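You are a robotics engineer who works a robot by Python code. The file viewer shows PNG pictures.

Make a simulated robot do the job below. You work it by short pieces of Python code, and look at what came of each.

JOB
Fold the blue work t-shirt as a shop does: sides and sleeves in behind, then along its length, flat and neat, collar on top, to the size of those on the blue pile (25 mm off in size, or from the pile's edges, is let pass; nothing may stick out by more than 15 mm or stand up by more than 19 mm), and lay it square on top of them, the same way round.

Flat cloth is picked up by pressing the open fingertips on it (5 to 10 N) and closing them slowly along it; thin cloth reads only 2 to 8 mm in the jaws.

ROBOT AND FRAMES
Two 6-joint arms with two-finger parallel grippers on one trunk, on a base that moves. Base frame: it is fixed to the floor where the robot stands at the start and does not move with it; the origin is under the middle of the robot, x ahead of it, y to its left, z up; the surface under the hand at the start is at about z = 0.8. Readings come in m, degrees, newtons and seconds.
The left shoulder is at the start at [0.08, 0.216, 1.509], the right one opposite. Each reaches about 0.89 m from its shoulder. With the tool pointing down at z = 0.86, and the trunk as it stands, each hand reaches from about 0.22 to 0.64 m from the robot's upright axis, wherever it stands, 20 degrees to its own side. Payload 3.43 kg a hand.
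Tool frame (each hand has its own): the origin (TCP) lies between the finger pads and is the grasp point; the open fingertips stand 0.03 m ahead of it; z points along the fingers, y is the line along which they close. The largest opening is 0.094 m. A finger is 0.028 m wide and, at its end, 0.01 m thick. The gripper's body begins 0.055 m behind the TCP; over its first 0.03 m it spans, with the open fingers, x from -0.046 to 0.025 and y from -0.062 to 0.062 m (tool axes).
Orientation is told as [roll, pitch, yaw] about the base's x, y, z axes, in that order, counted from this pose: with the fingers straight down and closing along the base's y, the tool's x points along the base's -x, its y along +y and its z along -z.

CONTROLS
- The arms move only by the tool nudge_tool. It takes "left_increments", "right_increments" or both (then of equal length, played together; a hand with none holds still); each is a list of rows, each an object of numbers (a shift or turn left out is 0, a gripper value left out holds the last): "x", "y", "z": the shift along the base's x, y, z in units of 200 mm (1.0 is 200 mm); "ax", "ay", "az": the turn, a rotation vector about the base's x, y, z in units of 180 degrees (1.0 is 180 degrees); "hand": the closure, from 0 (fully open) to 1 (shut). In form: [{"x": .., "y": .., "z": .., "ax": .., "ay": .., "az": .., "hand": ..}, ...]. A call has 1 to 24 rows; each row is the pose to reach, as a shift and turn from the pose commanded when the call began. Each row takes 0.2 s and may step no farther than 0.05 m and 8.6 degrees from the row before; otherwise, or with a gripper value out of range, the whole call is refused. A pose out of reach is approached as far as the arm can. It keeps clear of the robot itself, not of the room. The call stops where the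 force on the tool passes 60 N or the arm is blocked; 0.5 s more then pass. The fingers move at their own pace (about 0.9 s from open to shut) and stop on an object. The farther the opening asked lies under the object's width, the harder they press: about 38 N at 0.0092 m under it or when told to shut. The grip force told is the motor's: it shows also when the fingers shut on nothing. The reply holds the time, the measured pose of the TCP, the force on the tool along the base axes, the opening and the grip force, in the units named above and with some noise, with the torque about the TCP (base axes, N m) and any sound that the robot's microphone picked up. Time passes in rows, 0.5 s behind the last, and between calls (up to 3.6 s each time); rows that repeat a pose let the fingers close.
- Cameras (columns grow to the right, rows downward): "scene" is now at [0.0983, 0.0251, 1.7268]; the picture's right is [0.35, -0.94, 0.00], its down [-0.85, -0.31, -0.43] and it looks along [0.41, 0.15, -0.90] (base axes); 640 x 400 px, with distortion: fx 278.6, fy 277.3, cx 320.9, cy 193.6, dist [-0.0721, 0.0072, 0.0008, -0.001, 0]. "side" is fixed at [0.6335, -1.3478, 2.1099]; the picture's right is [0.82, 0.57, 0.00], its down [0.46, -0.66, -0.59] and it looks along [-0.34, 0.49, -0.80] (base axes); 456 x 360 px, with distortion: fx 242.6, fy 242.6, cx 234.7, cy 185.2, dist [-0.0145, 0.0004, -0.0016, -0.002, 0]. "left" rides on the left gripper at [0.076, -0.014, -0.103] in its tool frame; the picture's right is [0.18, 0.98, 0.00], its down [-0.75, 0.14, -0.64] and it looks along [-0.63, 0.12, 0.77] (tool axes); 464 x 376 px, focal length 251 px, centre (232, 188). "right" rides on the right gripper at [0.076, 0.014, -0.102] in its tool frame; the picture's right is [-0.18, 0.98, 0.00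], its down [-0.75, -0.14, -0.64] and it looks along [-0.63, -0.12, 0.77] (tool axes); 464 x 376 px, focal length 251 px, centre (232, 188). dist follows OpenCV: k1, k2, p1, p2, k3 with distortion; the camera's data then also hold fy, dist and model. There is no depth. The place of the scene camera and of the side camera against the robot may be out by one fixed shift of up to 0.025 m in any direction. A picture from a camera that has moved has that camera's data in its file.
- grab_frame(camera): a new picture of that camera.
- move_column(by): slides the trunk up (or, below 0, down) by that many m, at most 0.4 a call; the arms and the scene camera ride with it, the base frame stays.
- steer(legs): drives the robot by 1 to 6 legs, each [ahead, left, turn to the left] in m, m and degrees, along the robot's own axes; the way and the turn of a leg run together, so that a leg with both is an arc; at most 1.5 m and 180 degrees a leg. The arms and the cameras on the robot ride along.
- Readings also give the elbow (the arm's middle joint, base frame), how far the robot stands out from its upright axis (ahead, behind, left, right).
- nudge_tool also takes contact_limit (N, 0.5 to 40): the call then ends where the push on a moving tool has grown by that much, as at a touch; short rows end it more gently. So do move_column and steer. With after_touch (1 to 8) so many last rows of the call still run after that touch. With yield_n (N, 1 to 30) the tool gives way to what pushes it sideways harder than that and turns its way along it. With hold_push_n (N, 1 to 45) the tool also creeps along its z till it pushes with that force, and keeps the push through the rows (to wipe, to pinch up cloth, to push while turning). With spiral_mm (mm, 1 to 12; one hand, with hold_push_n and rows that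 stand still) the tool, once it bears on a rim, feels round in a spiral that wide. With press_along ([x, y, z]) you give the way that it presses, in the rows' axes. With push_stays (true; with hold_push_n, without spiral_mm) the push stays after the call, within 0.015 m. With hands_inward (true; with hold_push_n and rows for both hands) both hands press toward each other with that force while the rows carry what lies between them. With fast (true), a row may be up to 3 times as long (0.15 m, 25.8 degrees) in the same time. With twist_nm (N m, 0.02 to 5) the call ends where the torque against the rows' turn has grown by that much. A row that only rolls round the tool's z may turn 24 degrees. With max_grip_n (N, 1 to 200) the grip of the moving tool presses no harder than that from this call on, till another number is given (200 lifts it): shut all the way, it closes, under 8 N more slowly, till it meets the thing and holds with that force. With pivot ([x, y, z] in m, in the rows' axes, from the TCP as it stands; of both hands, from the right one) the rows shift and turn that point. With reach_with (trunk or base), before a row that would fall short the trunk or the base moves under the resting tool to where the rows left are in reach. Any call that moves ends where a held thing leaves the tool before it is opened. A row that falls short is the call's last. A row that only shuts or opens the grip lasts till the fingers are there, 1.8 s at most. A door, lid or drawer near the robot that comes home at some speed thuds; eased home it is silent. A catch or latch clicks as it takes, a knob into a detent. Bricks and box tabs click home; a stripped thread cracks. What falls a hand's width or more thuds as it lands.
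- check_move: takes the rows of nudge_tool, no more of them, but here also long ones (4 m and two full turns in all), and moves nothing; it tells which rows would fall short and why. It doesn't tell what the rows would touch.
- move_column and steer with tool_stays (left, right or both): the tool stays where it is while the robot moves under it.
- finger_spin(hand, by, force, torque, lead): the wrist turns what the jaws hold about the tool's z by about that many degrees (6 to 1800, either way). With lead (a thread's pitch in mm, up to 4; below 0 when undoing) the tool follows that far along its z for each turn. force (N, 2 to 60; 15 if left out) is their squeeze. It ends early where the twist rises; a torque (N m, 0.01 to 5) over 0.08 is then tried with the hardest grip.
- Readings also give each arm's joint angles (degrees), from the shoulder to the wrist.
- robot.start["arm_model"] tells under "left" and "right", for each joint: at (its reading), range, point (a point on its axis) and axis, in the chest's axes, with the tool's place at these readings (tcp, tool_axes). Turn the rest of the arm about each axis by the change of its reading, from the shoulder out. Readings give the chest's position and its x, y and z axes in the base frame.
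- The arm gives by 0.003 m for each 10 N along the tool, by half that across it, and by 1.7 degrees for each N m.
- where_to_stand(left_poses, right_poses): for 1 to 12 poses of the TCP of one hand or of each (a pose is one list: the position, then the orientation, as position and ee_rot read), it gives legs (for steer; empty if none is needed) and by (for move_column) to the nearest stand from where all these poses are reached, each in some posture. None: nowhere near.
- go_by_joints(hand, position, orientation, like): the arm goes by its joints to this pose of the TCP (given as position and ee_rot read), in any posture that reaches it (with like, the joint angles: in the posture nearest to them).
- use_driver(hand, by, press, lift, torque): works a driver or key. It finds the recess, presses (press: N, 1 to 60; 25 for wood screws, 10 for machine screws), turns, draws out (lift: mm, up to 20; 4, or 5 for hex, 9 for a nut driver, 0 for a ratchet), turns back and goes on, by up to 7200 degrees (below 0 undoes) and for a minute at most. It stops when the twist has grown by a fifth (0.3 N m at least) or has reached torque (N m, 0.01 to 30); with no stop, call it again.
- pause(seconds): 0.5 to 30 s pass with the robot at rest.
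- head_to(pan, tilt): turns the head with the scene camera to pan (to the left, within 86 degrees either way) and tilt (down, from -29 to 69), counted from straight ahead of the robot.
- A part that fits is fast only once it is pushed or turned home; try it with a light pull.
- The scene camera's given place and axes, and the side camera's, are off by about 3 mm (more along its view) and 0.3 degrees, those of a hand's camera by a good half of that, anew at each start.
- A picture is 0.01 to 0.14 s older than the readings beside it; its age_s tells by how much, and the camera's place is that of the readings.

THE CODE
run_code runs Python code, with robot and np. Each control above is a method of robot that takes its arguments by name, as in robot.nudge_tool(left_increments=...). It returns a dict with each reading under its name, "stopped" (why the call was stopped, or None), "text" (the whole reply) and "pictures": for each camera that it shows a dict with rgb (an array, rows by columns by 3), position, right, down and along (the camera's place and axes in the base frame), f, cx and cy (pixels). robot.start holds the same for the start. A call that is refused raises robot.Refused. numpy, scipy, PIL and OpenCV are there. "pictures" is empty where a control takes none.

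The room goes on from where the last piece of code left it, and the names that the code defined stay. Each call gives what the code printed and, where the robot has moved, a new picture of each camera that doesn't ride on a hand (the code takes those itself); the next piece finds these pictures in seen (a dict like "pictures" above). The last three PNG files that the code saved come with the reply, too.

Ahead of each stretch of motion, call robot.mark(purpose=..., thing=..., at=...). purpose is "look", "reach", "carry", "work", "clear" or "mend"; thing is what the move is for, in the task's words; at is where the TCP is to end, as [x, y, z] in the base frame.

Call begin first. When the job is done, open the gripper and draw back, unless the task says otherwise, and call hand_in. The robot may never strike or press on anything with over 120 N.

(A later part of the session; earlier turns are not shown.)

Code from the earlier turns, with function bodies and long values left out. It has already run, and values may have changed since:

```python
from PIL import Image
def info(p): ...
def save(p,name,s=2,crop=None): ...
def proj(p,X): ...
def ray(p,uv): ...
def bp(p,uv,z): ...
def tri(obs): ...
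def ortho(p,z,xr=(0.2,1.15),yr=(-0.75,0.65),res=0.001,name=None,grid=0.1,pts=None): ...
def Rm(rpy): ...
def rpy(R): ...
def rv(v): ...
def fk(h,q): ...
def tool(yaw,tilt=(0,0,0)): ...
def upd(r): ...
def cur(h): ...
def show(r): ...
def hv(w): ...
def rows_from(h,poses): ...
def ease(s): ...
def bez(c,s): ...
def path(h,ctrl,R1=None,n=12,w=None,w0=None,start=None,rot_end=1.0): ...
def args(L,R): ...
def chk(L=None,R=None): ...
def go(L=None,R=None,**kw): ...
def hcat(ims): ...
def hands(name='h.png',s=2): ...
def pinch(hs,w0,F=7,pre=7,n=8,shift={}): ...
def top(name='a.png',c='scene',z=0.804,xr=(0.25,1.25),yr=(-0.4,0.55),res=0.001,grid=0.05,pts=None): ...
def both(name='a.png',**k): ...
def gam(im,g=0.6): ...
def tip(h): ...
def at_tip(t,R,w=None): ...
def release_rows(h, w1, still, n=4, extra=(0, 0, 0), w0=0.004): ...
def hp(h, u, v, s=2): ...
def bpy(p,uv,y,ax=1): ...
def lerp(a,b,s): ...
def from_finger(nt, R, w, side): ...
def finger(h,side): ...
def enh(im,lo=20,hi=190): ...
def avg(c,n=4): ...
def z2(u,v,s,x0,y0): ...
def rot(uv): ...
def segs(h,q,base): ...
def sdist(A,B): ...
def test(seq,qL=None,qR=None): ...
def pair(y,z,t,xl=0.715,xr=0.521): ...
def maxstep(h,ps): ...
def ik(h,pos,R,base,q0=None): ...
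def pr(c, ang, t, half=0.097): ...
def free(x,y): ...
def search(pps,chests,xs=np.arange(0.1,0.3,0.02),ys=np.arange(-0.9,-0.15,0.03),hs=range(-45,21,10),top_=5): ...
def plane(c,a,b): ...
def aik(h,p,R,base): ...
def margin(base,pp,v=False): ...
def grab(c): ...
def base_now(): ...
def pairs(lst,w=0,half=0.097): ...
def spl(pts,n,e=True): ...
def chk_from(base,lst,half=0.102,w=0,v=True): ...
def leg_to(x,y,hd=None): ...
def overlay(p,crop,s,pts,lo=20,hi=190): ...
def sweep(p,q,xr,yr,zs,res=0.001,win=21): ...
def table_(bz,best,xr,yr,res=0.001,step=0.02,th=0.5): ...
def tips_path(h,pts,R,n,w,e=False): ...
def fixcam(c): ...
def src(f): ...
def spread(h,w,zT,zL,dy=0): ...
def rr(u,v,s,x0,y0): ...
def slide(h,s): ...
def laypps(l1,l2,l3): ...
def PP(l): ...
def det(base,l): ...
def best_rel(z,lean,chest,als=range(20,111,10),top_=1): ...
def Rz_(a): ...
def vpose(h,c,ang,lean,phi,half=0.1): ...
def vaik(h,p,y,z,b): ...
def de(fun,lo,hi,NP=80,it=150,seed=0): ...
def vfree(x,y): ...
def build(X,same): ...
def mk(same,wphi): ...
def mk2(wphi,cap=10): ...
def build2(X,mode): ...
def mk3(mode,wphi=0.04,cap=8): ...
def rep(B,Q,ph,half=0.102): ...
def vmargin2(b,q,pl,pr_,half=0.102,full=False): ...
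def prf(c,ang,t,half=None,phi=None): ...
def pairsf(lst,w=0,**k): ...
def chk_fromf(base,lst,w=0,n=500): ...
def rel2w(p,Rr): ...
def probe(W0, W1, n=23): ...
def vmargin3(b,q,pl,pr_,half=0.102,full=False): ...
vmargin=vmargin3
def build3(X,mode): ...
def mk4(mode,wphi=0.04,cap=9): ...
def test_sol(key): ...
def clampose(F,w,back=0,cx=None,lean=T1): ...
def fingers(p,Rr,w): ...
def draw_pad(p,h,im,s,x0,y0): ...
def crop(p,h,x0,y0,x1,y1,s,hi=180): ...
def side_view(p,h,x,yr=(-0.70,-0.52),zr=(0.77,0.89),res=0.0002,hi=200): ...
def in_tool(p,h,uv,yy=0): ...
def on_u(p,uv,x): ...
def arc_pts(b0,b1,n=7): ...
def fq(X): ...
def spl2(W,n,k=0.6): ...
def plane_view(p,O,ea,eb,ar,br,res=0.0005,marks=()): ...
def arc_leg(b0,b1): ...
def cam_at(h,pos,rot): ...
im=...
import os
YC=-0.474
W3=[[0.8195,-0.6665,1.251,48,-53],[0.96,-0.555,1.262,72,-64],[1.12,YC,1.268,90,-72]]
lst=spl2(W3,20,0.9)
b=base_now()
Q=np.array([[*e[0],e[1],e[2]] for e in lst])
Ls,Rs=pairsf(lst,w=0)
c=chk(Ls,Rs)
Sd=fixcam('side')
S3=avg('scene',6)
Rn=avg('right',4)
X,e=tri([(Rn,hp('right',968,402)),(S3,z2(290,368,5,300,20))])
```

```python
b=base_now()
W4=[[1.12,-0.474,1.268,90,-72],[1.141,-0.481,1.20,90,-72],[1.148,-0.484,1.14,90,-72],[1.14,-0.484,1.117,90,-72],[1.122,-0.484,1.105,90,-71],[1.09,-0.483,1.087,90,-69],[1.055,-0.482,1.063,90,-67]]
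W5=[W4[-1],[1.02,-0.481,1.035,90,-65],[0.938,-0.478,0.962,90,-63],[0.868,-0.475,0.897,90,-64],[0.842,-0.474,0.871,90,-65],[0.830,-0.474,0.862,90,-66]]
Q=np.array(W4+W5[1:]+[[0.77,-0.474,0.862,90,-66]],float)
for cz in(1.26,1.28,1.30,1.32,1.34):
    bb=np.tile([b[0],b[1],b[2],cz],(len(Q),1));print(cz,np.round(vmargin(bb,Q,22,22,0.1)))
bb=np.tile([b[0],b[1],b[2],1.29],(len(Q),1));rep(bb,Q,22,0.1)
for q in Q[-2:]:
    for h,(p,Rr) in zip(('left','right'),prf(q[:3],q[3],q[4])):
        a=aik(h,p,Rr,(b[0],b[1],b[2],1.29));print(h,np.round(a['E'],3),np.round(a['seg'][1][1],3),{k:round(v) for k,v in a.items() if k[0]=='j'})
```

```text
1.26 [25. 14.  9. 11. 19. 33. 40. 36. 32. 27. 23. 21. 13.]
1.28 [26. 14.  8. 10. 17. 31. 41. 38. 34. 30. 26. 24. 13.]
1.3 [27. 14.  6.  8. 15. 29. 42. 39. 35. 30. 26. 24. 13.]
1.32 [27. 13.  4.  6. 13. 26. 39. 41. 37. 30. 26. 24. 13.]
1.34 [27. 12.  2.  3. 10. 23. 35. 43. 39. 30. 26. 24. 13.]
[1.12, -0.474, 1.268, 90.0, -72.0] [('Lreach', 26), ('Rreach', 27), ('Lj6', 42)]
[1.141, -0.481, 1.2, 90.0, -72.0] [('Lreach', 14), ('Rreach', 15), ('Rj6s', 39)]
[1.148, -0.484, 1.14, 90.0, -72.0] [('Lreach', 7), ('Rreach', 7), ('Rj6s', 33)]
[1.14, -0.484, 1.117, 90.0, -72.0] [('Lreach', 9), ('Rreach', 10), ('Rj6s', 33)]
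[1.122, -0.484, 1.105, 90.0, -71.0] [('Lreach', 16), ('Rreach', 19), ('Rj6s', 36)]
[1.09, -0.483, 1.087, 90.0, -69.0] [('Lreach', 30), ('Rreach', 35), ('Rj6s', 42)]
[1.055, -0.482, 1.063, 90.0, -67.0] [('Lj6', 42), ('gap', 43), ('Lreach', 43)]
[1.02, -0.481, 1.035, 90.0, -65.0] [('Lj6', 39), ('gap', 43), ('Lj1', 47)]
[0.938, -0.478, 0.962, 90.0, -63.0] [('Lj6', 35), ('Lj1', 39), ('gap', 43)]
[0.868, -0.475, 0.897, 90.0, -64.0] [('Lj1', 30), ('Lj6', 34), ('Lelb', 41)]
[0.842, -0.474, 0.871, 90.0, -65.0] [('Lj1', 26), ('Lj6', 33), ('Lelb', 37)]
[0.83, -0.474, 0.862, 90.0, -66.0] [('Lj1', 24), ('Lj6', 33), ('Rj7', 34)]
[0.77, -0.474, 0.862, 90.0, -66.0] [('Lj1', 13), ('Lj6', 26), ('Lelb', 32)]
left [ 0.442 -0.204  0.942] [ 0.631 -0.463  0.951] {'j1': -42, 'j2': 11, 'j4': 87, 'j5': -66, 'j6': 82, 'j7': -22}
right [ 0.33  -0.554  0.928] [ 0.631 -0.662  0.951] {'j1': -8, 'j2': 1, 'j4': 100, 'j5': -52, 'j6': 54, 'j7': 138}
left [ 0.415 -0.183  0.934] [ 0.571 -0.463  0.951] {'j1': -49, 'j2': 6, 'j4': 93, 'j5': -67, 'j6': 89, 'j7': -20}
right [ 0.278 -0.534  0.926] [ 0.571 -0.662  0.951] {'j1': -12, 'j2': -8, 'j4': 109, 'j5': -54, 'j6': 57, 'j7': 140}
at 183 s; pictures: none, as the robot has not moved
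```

```python
t=chk_fromf((b[0],b[1],b[2],1.29),[(w[:3],w[3],w[4]) for w in Q])
if 'fall short' not in t:
    robot.mark(purpose='carry',thing='folded blue t-shirt',at=[float(v) for v in cur('right')[0]])
    r=upd(robot.move_column(by=-0.214,tool_stays='both'));show(r)
    print(tip('left'),tip('right'))
    s=avg('scene',8);save(gam(enh(s['rgb'][0:240,300:560],10,200),0.8),'s.png',5)
```

```text
[  0.257  -0.312 -11.8     1.29 ] every row is in reach
stopped None t 187.2 base [0.2566, -0.312, -11.8] chest [0.2554, -0.3131, 1.2928]
left [1.0945, -0.3844, 1.2764] [73.0, 6.6, -69.2] F [0.3, -1.2, -0.9] w 0.0093 35.7 [-20.8, 68.2, 0.0, 55.2, -55.5, -72.8, -50.9]
right [1.0939, -0.5836, 1.2766] [-73.1, -6.7, 110.9] F [-0.4, -2.5, -0.4] w 0.0096 32.8 [-0.9, 68.0, 0.0, 55.6, 38.0, -59.8, -115.4]
[ 1.12096135 -0.37326986  1.26768698] [ 1.12035281 -0.5724095   1.26793849]
at 188 s; pictures: scene, side, s.png
```

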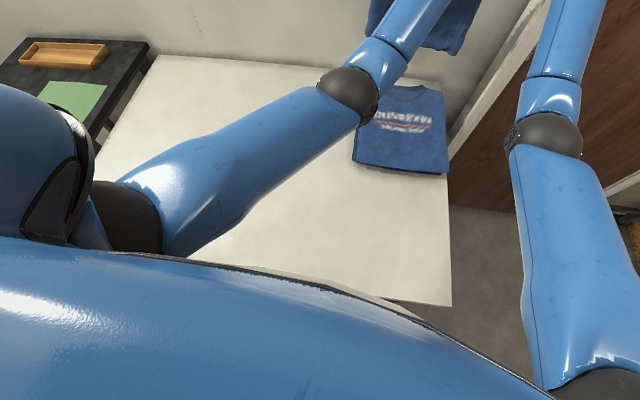

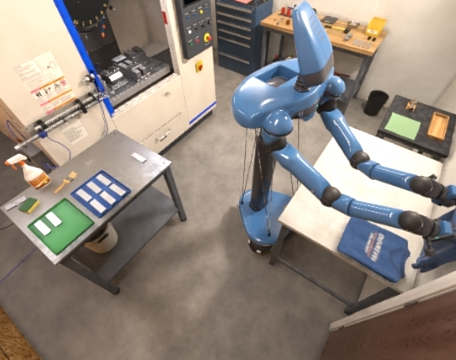

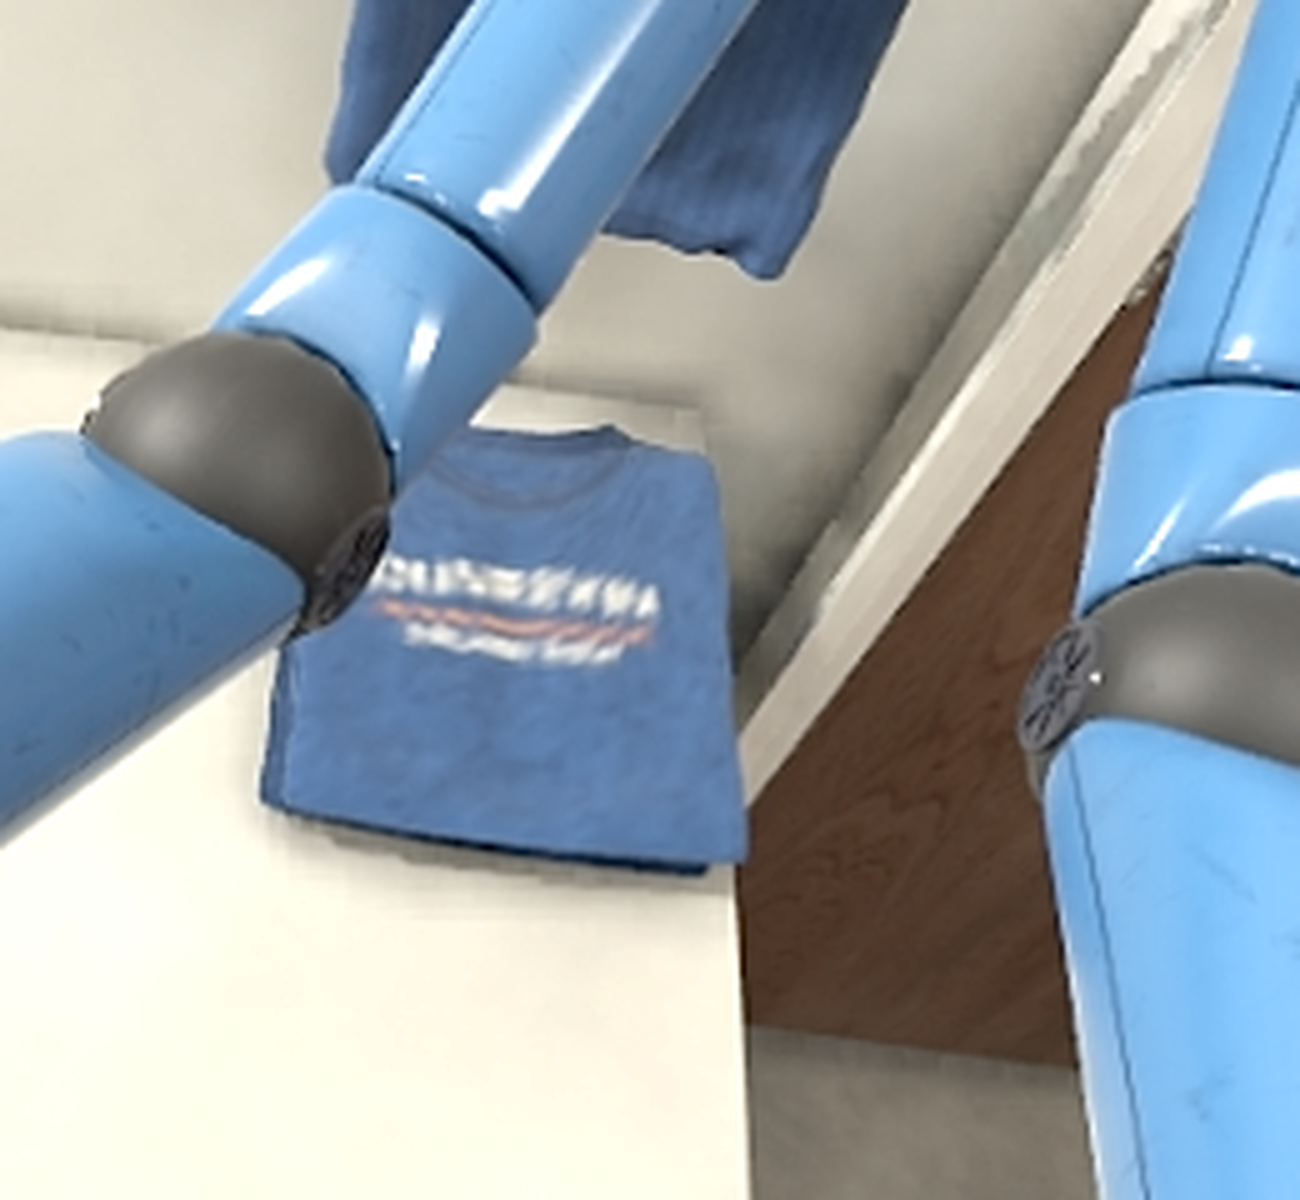

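```python
S4=avg('scene',8);S4['position']=S4['position']+np.array([0.002,-0.003,0])
def t2(a,b_,sd=None):
    obs=[(S3,z2(*a,5,300,20)),(S4,z2(*b_,5,300,0))]+([(Sd,z2(*sd,7,300,170))] if sd else [])
    X,e=tri(obs);return np.round(X,4).tolist(),np.round(np.abs(e).max(),1)
print('hem R',t2((645,433),(768,278)),t2((645,433),(768,278),(790,668)))
print('hem L',t2((287,362),(326,163)))
print('hem notch',t2((603,408),(722,252)))
print('neck R',t2((527,522),(610,426)),t2((527,522),(610,426),(732,745)))
print('shoulder R',t2((608,553),(708,457)),t2((608,553),(708,457),(672,782)))
print('near R',t2((625,907),(745,860)),t2((625,907),(745,860),(264,548)))
print('near L low',t2((233,852),(262,797)),'near L top',t2((250,862),(286,808)))
print('lower shirt near R',t2((592,917),(705,874)))
print('print R',t2((562,685),(657,600)),'red R',t2((556,712),(652,632)))
print('table corner',bp(S4,(451.3,305.5),0.8),bp(S4,z2(703,410,5,300,0),0.8))
Image.fromarray(gam(enh(ortho(S4,0.84,(0.74,1.22),(-0.68,-0.28),0.0005,grid=0.05),10,220),0.8)).save('a.png')
```

```text
hem R ([1.0978, -0.591, 0.9875], np.float64(0.3)) ([1.0937, -0.5876, 0.994], np.float64(1.3))
hem L ([1.0553, -0.3302, 1.0537], np.float64(0.5))
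hem notch ([1.1142, -0.5627, 0.9894], np.float64(0.9))
neck R ([1.1476, -0.5506, 0.8233], np.float64(0.4)) ([1.1475, -0.5507, 0.8231], np.float64(0.4))
shoulder R ([1.1143, -0.6126, 0.8366], np.float64(0.3)) ([1.112, -0.6121, 0.8381], np.float64(0.3))
near R ([0.808, -0.626, 0.817], np.float64(0.1)) ([0.7952, -0.6159, 0.8416], np.float64(1.0))
near L low ([0.8194, -0.3415, 0.7996], np.float64(0.1)) near L top ([0.8098, -0.3554, 0.8057], np.float64(0.3))
lower shirt near R ([0.801, -0.6054, 0.8074], np.float64(0.2))
print R ([0.9796, -0.5734, 0.8374], np.float64(0.1)) red R ([0.9574, -0.5706, 0.8325], np.float64(0.0))
table corner [ 0.43691947 -0.62391864  0.8       ] [ 1.20342603 -0.62880724  0.8       ]
at 188 s; pictures: a.png
```

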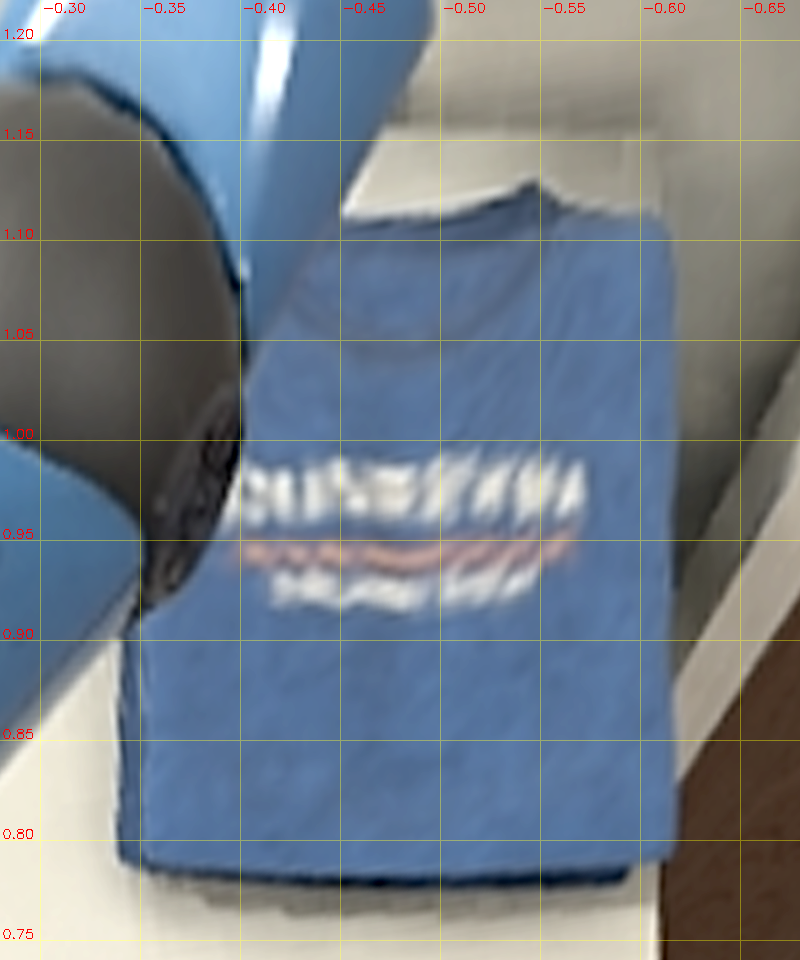

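```python
W4=[[1.1206,-0.473,1.268,90,-72],[1.141,-0.482,1.20,90,-72],[1.148,-0.486,1.14,90,-72],[1.141,-0.486,1.117,90,-72],[1.123,-0.486,1.104,90,-71],[1.09,-0.485,1.085,90,-69],[1.055,-0.484,1.061,90,-67]]
lst=spl2(W4,22,0.6)
for e in lst: print(np.round(e[0],3),round(e[2]),end='; ')
Ls,Rs=pairsf(lst,w=0)
print(maxstep('left',Ls),maxstep('right',Rs));c=chk(Ls,Rs)
if 'fall short' not in c['text']:
    robot.mark(purpose='carry',thing='folded blue t-shirt',at=[0.81,-0.586,0.873])
    r=go(Ls,Rs);hands()
    s=avg('side',8);save(gam(enh(s['rgb'][190:310,320:456],10,220),0.8),'q.png',8)
    s=avg('scene',8);save(gam(enh(s['rgb'][0:200,320:540],10,200),0.8),'s.png',5)
```

```text
[ 1.124 -0.474  1.26 ] -72; [ 1.127 -0.476  1.25 ] -72; [ 1.131 -0.477  1.24 ] -72; [ 1.134 -0.479  1.229] -72; [ 1.137 -0.48   1.218] -72; [ 1.14  -0.482  1.205] -72; [ 1.142 -0.483  1.193] -72; [ 1.144 -0.484  1.179] -72; [ 1.146 -0.485  1.165] -72; [ 1.148 -0.486  1.151] -72; [ 1.148 -0.486  1.138] -72; [ 1.144 -0.486  1.123] -72; [ 1.137 -0.486  1.113] -72; [ 1.126 -0.486  1.106] -71; [ 1.116 -0.486  1.1  ] -71; [ 1.105 -0.486  1.094] -70; [ 1.095 -0.485  1.088] -69; [ 1.086 -0.485  1.082] -69; [ 1.077 -0.485  1.077] -68; [ 1.069 -0.484  1.071] -68; [ 1.062 -0.484  1.066] -67; [ 1.055 -0.484  1.061] -67; (np.float64(0.0148), np.float64(0.68)) (np.float64(0.0148), np.float64(0.68))
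every row is in reach
stopped None t 193.5 base [0.2566, -0.312, -11.8] chest [0.2553, -0.3131, 1.2927]
left [1.0289, -0.3954, 1.0719] [69.0, 8.6, -69.1] F [0.4, -1.4, -1.3] w 0.0093 35.9 [-25.0, 45.6, 0.0, 65.4, -58.9, -72.7, -40.4]
right [1.0295, -0.5948, 1.0717] [-68.8, -8.5, 110.6] F [-0.8, -3.1, 0.1] w 0.0096 32.1 [1.4, 43.0, 0.0, 70.5, 42.0, -57.2, -122.0]
["left joints allow a turn about the tool's z of: [130.0, -210.0]", "right joints allow a turn about the tool's z of: [290.0, -50.0]"]
at 194 s; pictures: scene, side, h.png, q.png, s.png
```

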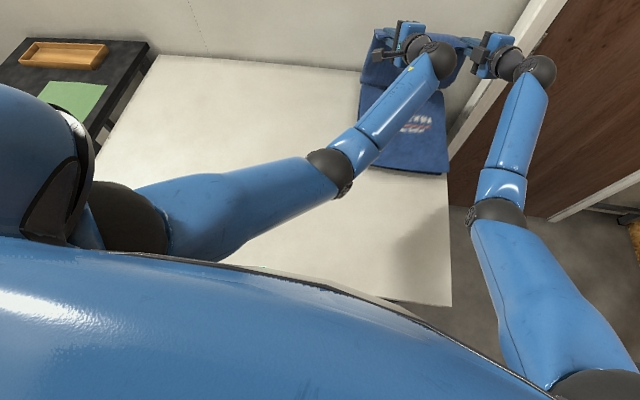

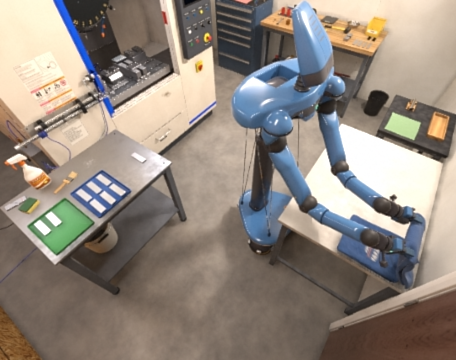

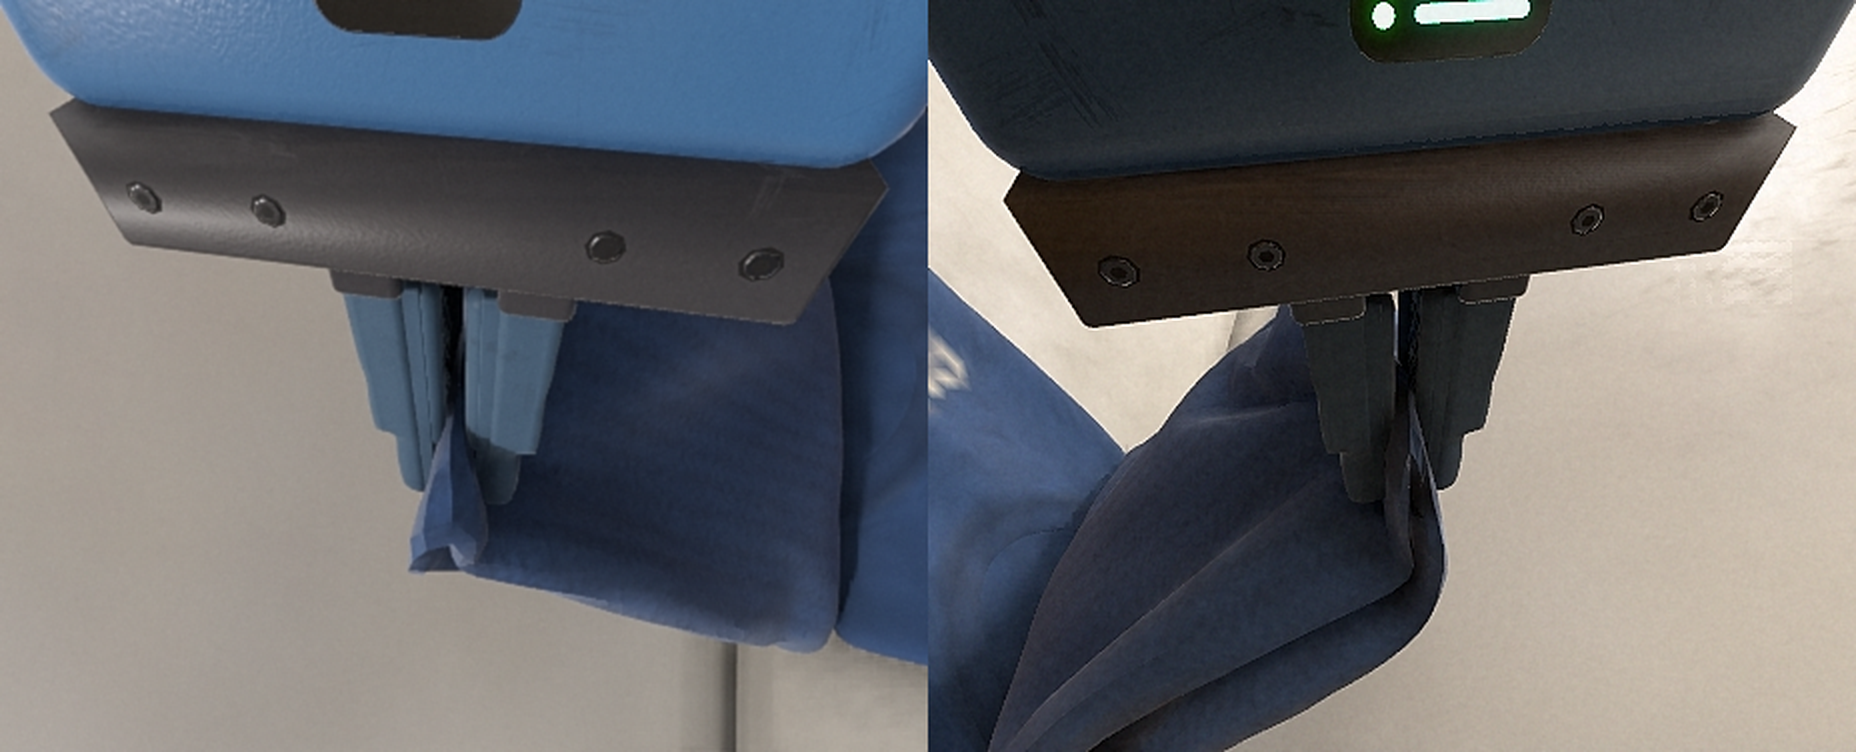

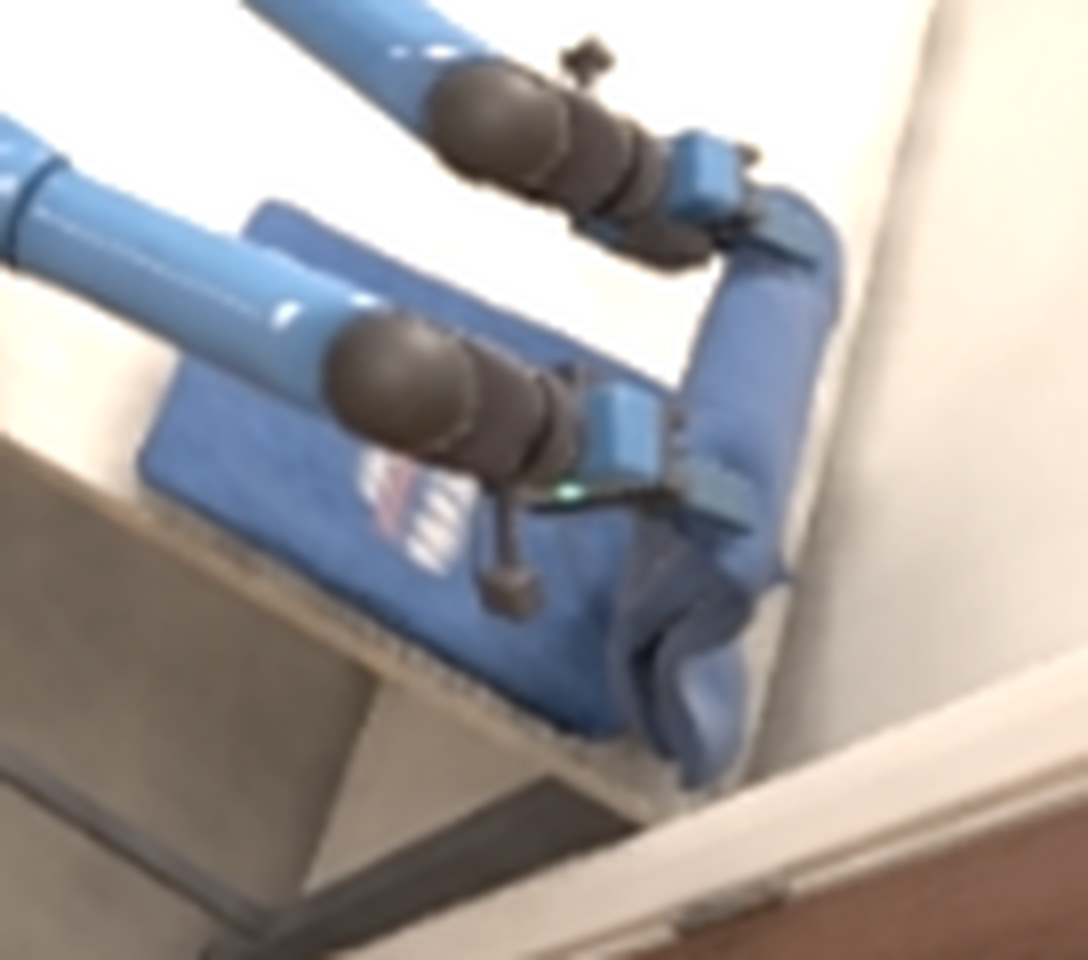

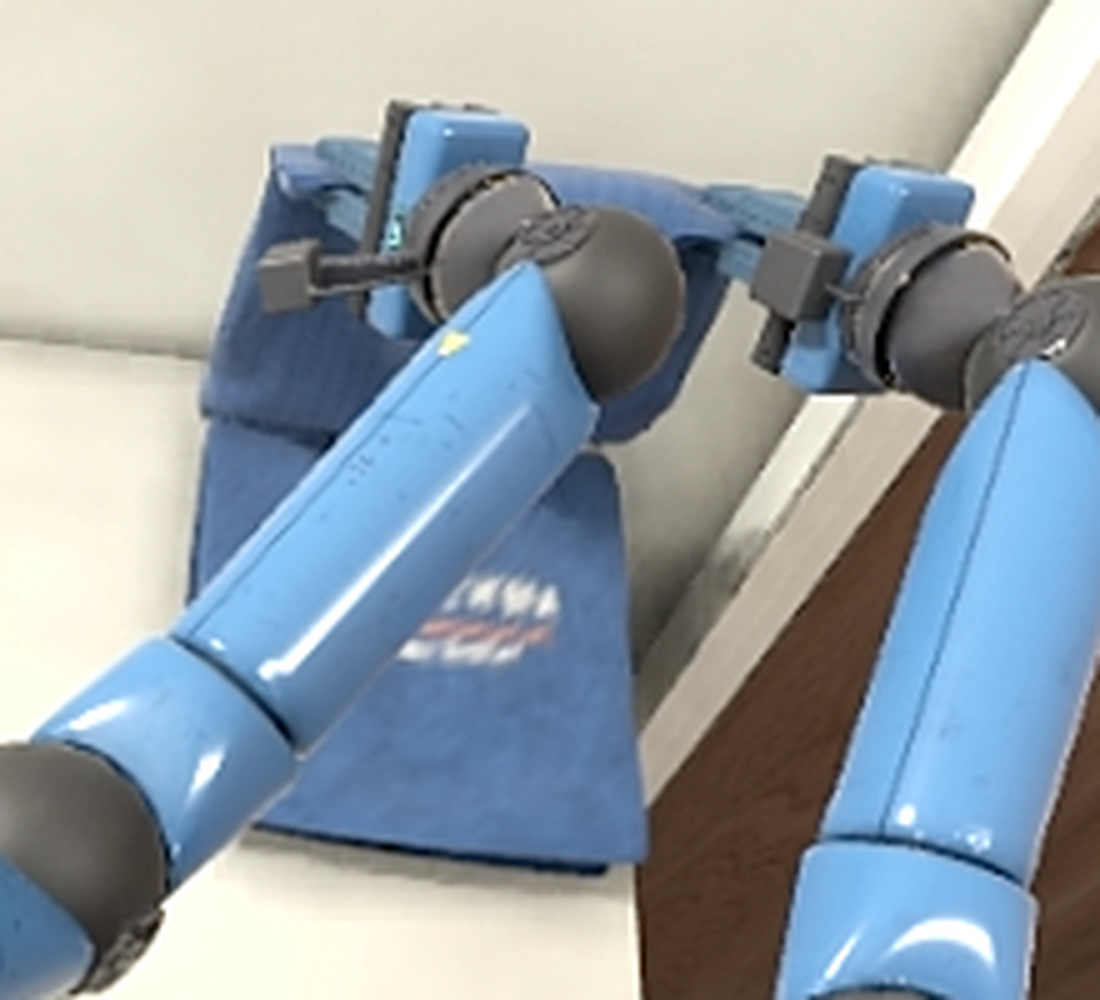

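```python
Sd2=fixcam('side')
for nm,uv in[('hem R',(668,758)),('shoulder R',(690,790)),('neck R?',(790,578)),('pile shoulder',(600,740))]:
    print(nm,[np.round(bp(Sd2,z2(*uv,8,320,190),z),3).tolist() for z in(0.80,0.82,0.84)])
im=gam(enh(avg('side',12)['rgb'][235:300,385:430],30,200),0.8);save(im,'q.png',16)
im=plane_view(Sd2,np.array([0,-0.615,0]),np.array([1.,0,0]),np.array([0,0,-1.]),(0.95,1.25),(-1.1,-0.75),0.0004);save(im,'a.png',1)
```

```text
hem R [[1.162, -0.584, 0.8], [1.154, -0.596, 0.82], [1.145, -0.608, 0.84]]
shoulder R [[1.178, -0.597, 0.8], [1.17, -0.609, 0.82], [1.162, -0.62, 0.84]]
neck R? [[1.204, -0.412, 0.8], [1.195, -0.426, 0.82], [1.186, -0.44, 0.84]]
pile shoulder [[1.122, -0.598, 0.8], [1.114, -0.61, 0.82], [1.107, -0.621, 0.84]]
at 194 s; pictures: q.png, a.png
```

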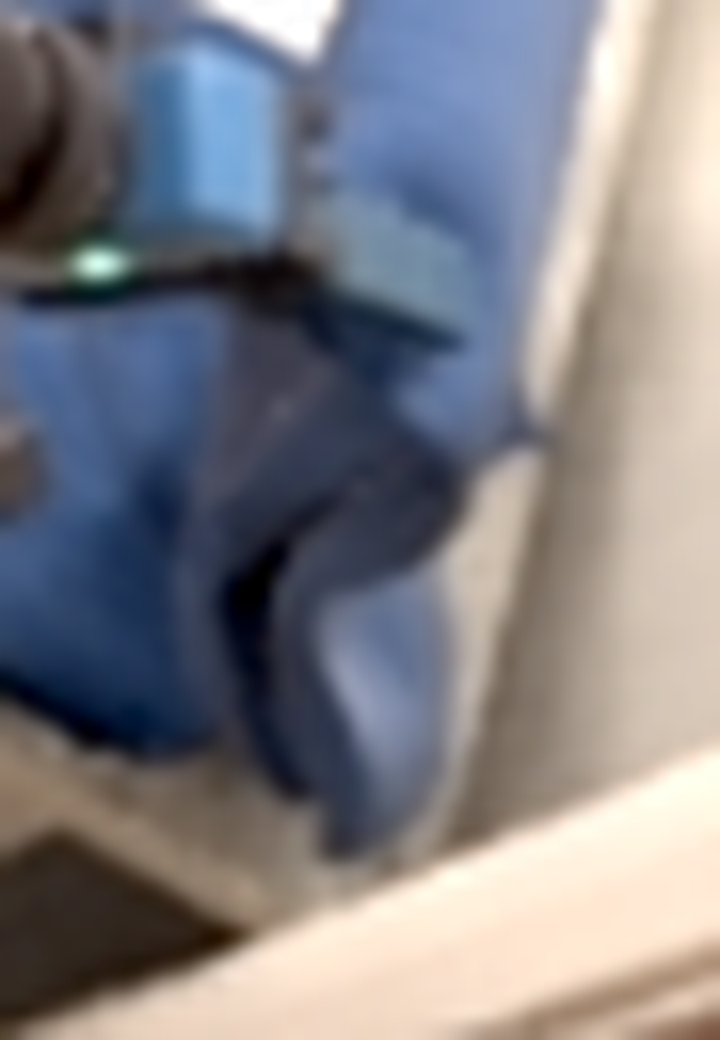

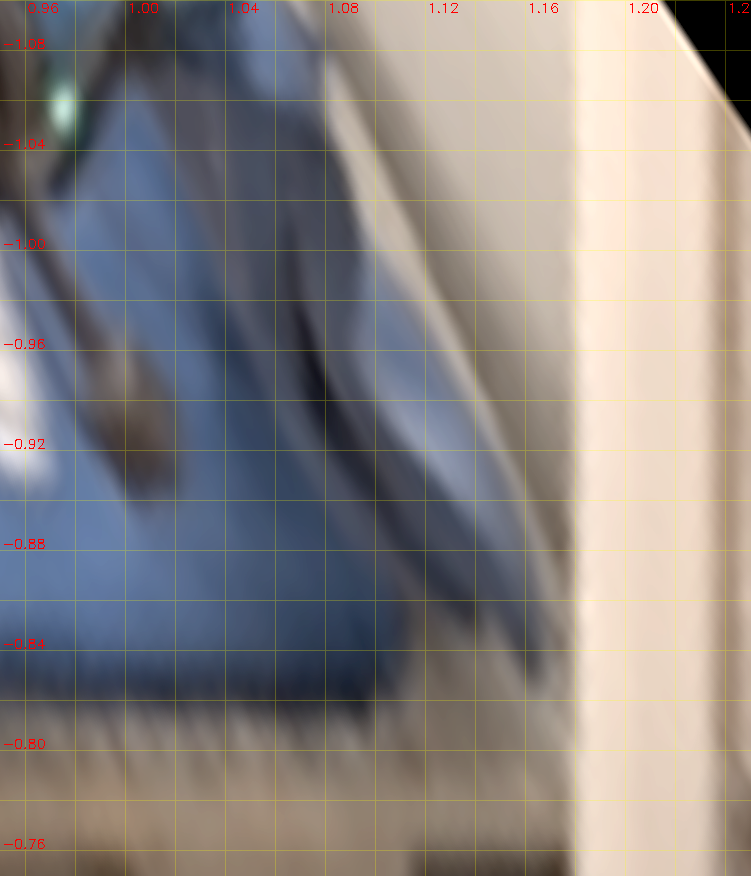

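```python
W5=[[1.0555,-0.4845,1.061,90,-67],[1.01,-0.483,1.03,90,-65],[0.935,-0.480,0.962,90,-63],[0.876,-0.477,0.90,90,-64],[0.852,-0.476,0.873,90,-65],[0.837,-0.476,0.861,90,-66]]
lst=spl2(W5,22,0.7)
Ls,Rs=pairsf(lst,w=0)
print(maxstep('left',Ls),maxstep('right',Rs));c=chk(Ls,Rs)
if 'fall short' not in c['text']:
    robot.mark(purpose='carry',thing='folded blue t-shirt',at=[float(v) for v in Rs[-1][0]])
    r=go(Ls,Rs);hands()
    Sd3=fixcam('side');S5=avg('scene',8);S5['position']=S5['position']+np.array([0.002,-0.003,0])
    save(hcat([gam(enh(ortho(p,0.855,(0.72,1.22),(-0.70,-0.26),0.0005,grid=0.05),10,220),0.85) for p in(Sd3,S5)]),'a.png',1)
    save(gam(enh(S5['rgb'][40:240,320:540],10,200),0.8),'s.png',5)
```

```text
(np.float64(0.0162), np.float64(0.94)) (np.float64(0.0162), np.float64(0.66))
every row is in reach
stopped None t 199.2 base [0.2566, -0.312, -11.8] chest [0.2552, -0.3131, 1.2927]
left [0.8112, -0.3868, 0.8725] [67.2, 8.8, -70.1] F [-0.1, -0.9, -0.8] w 0.0093 35.7 [-41.1, 12.1, 0.0, 85.5, -65.6, -80.6, -21.8]
right [0.8118, -0.5867, 0.8727] [-67.3, -8.7, 109.9] F [1.0, -2.8, 0.1] w 0.0096 32.2 [7.5, 2.1, 0.0, 98.0, 51.8, -53.1, -137.4]
["left joints allow a turn about the tool's z of: [150.0, -190.0]", "right joints allow a turn about the tool's z of: [310.0, -30.0]"]
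at 199 s; pictures: scene, side, h.png, a.png, s.png
```

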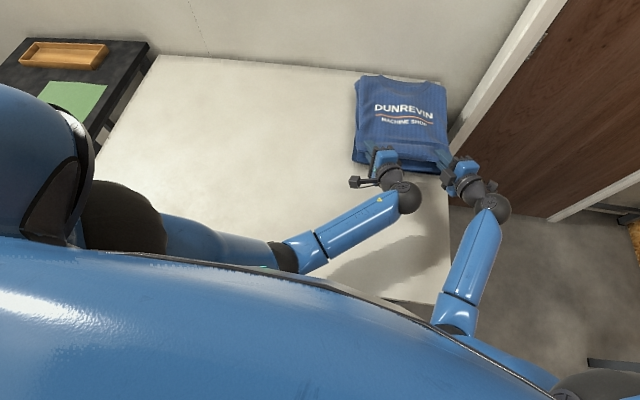

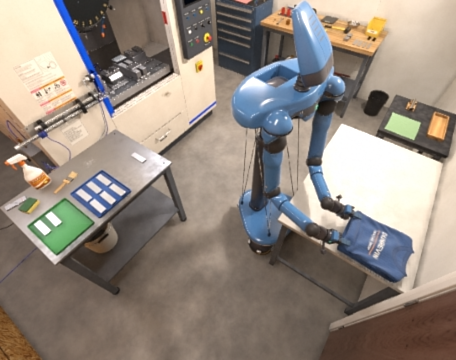

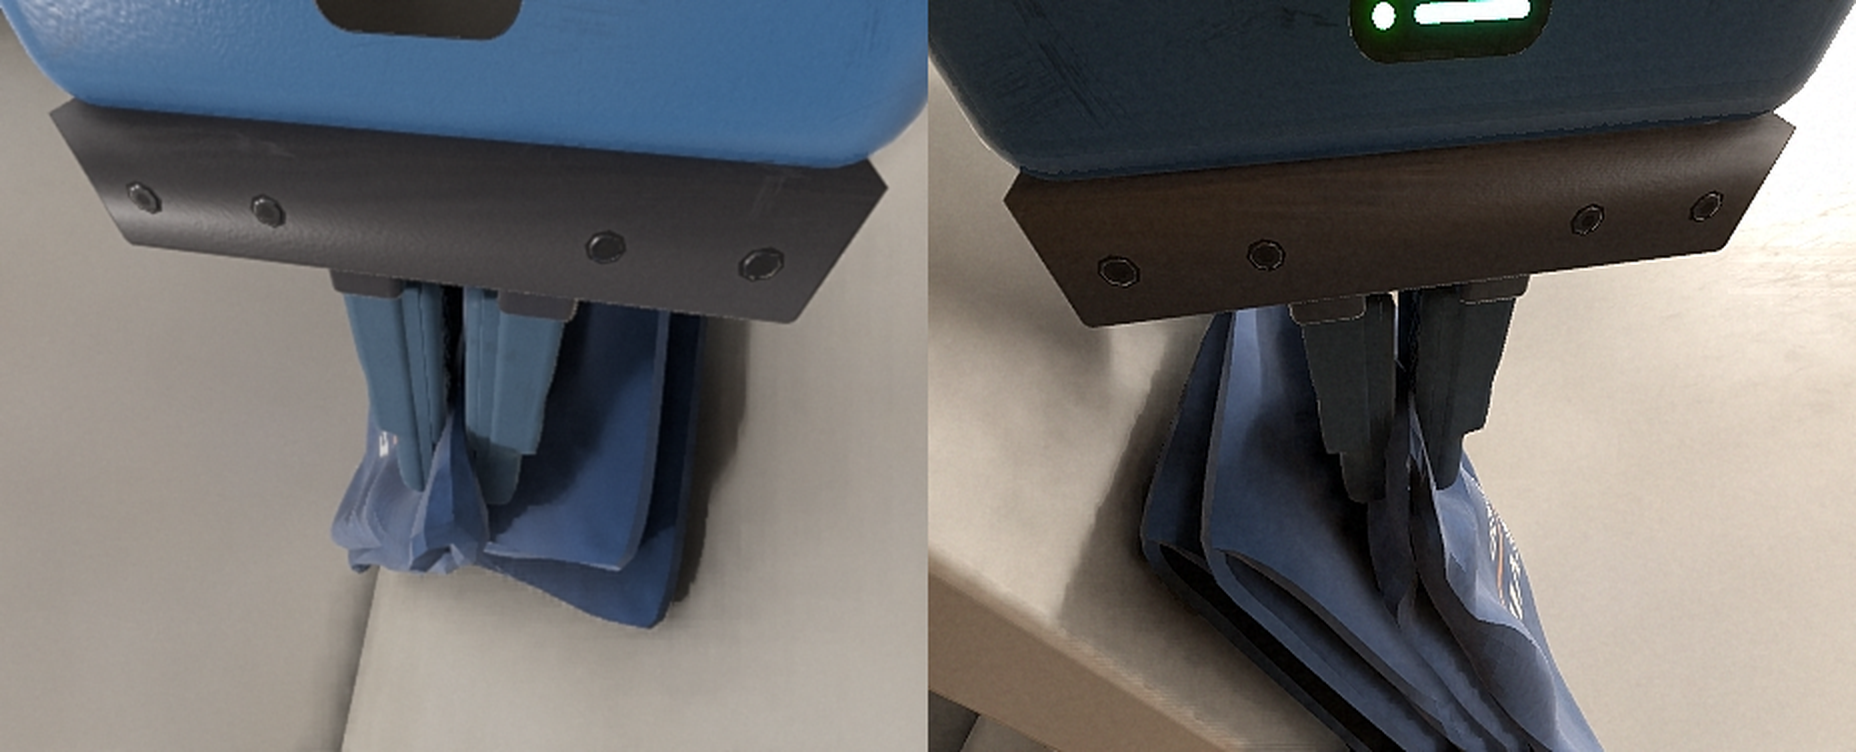

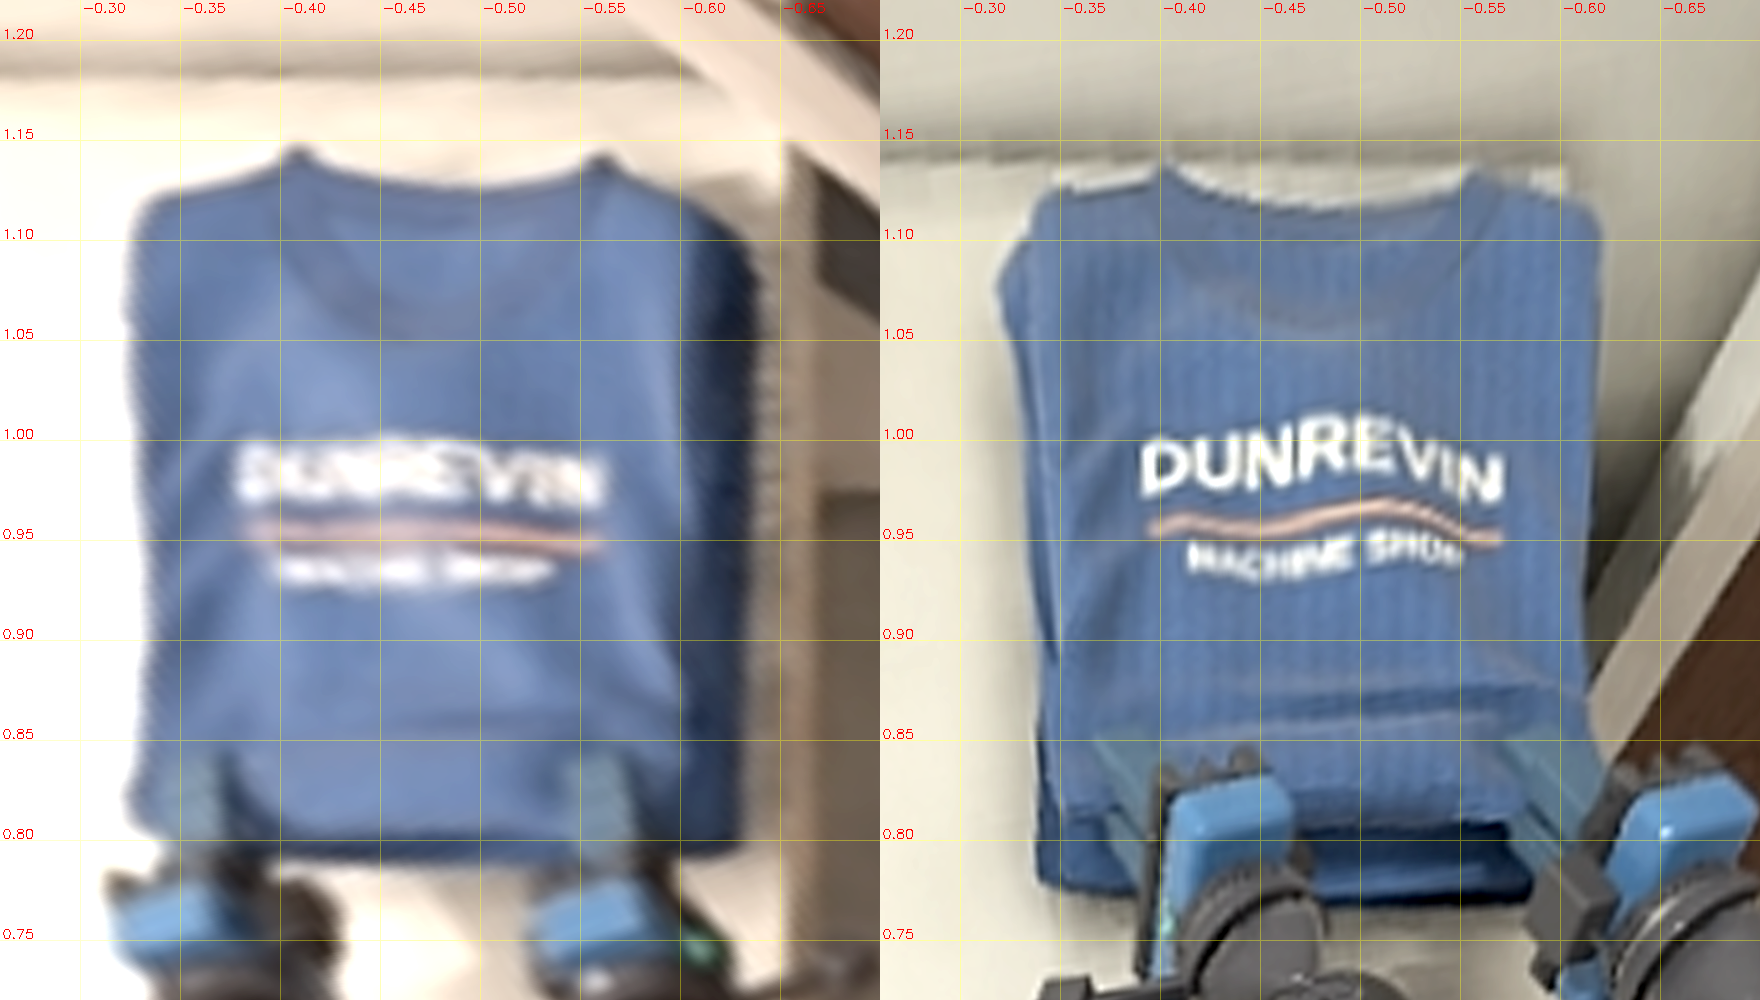

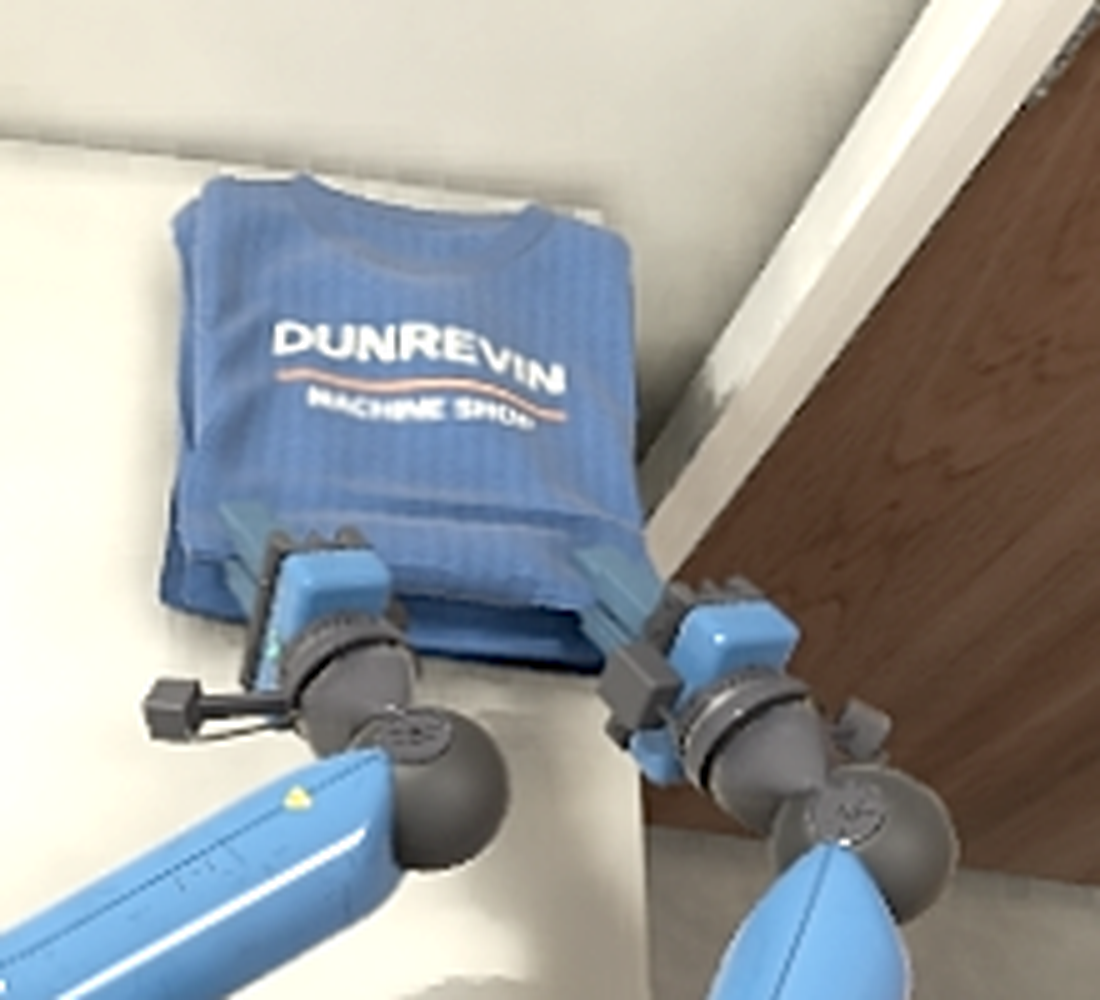

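```python
def o2(u,v,z=0.855,x1=1.22,y1=-0.26,res=0.0005,off=0): return np.array([x1-v*res,y1-(u-off)*res,z])
def to(a,b_,pa=None,pb=None,z=0.855):
    pa=pa or Sd3;pb=pb or S5
    X,e=tri([(pa,proj(pa,o2(*a,z))),(pb,proj(pb,o2(*b_,z,off=880)))]);return np.round(X,3).tolist(),float(np.abs(e).max())
print('neck L',to((298,147),(1166,165)));print('neck R',to((603,154),(1472,167)))
print('shoulder L',to((143,202),(1040,188)));print('shoulder R',to((705,212),(1596,208)))
print('D',to((238,470),(1143,468)),'N',to((604,482),(1502,480)),'red L',to((245,532),(1150,528)),'red R',to((603,546),(1500,537)))
print('collar front',to((450,343),(1330,325)),'back',to((460,188),(1330,208)))
L=avg('left',6);R=avg('right',6)
Image.fromarray(hcat([crop(L,'left',150,140,370,340,4,170),crop(R,'right',90,140,330,376,4,170)[:800]])).save('l.png')
save(gam(enh(avg('side',10)['rgb'][200:295,325:425],20,220),0.8),'q.png',11)
```

```text
neck L ([1.149, -0.404, 0.846], 0.3)
neck R ([1.145, -0.558, 0.849], 0.2)
shoulder L ([1.115, -0.34, 0.864], 0.1)
shoulder R ([1.112, -0.616, 0.859], 0.2)
D ([0.98, -0.389, 0.865], 0.8) N ([0.976, -0.568, 0.862], 0.5) red L ([0.949, -0.393, 0.865], 0.7) red R ([0.945, -0.567, 0.863], 0.1)
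collar front ([1.05, -0.485, 0.859], 0.9) back ([1.128, -0.486, 0.847], 0.5)
at 199 s; pictures: l.png, q.png
```

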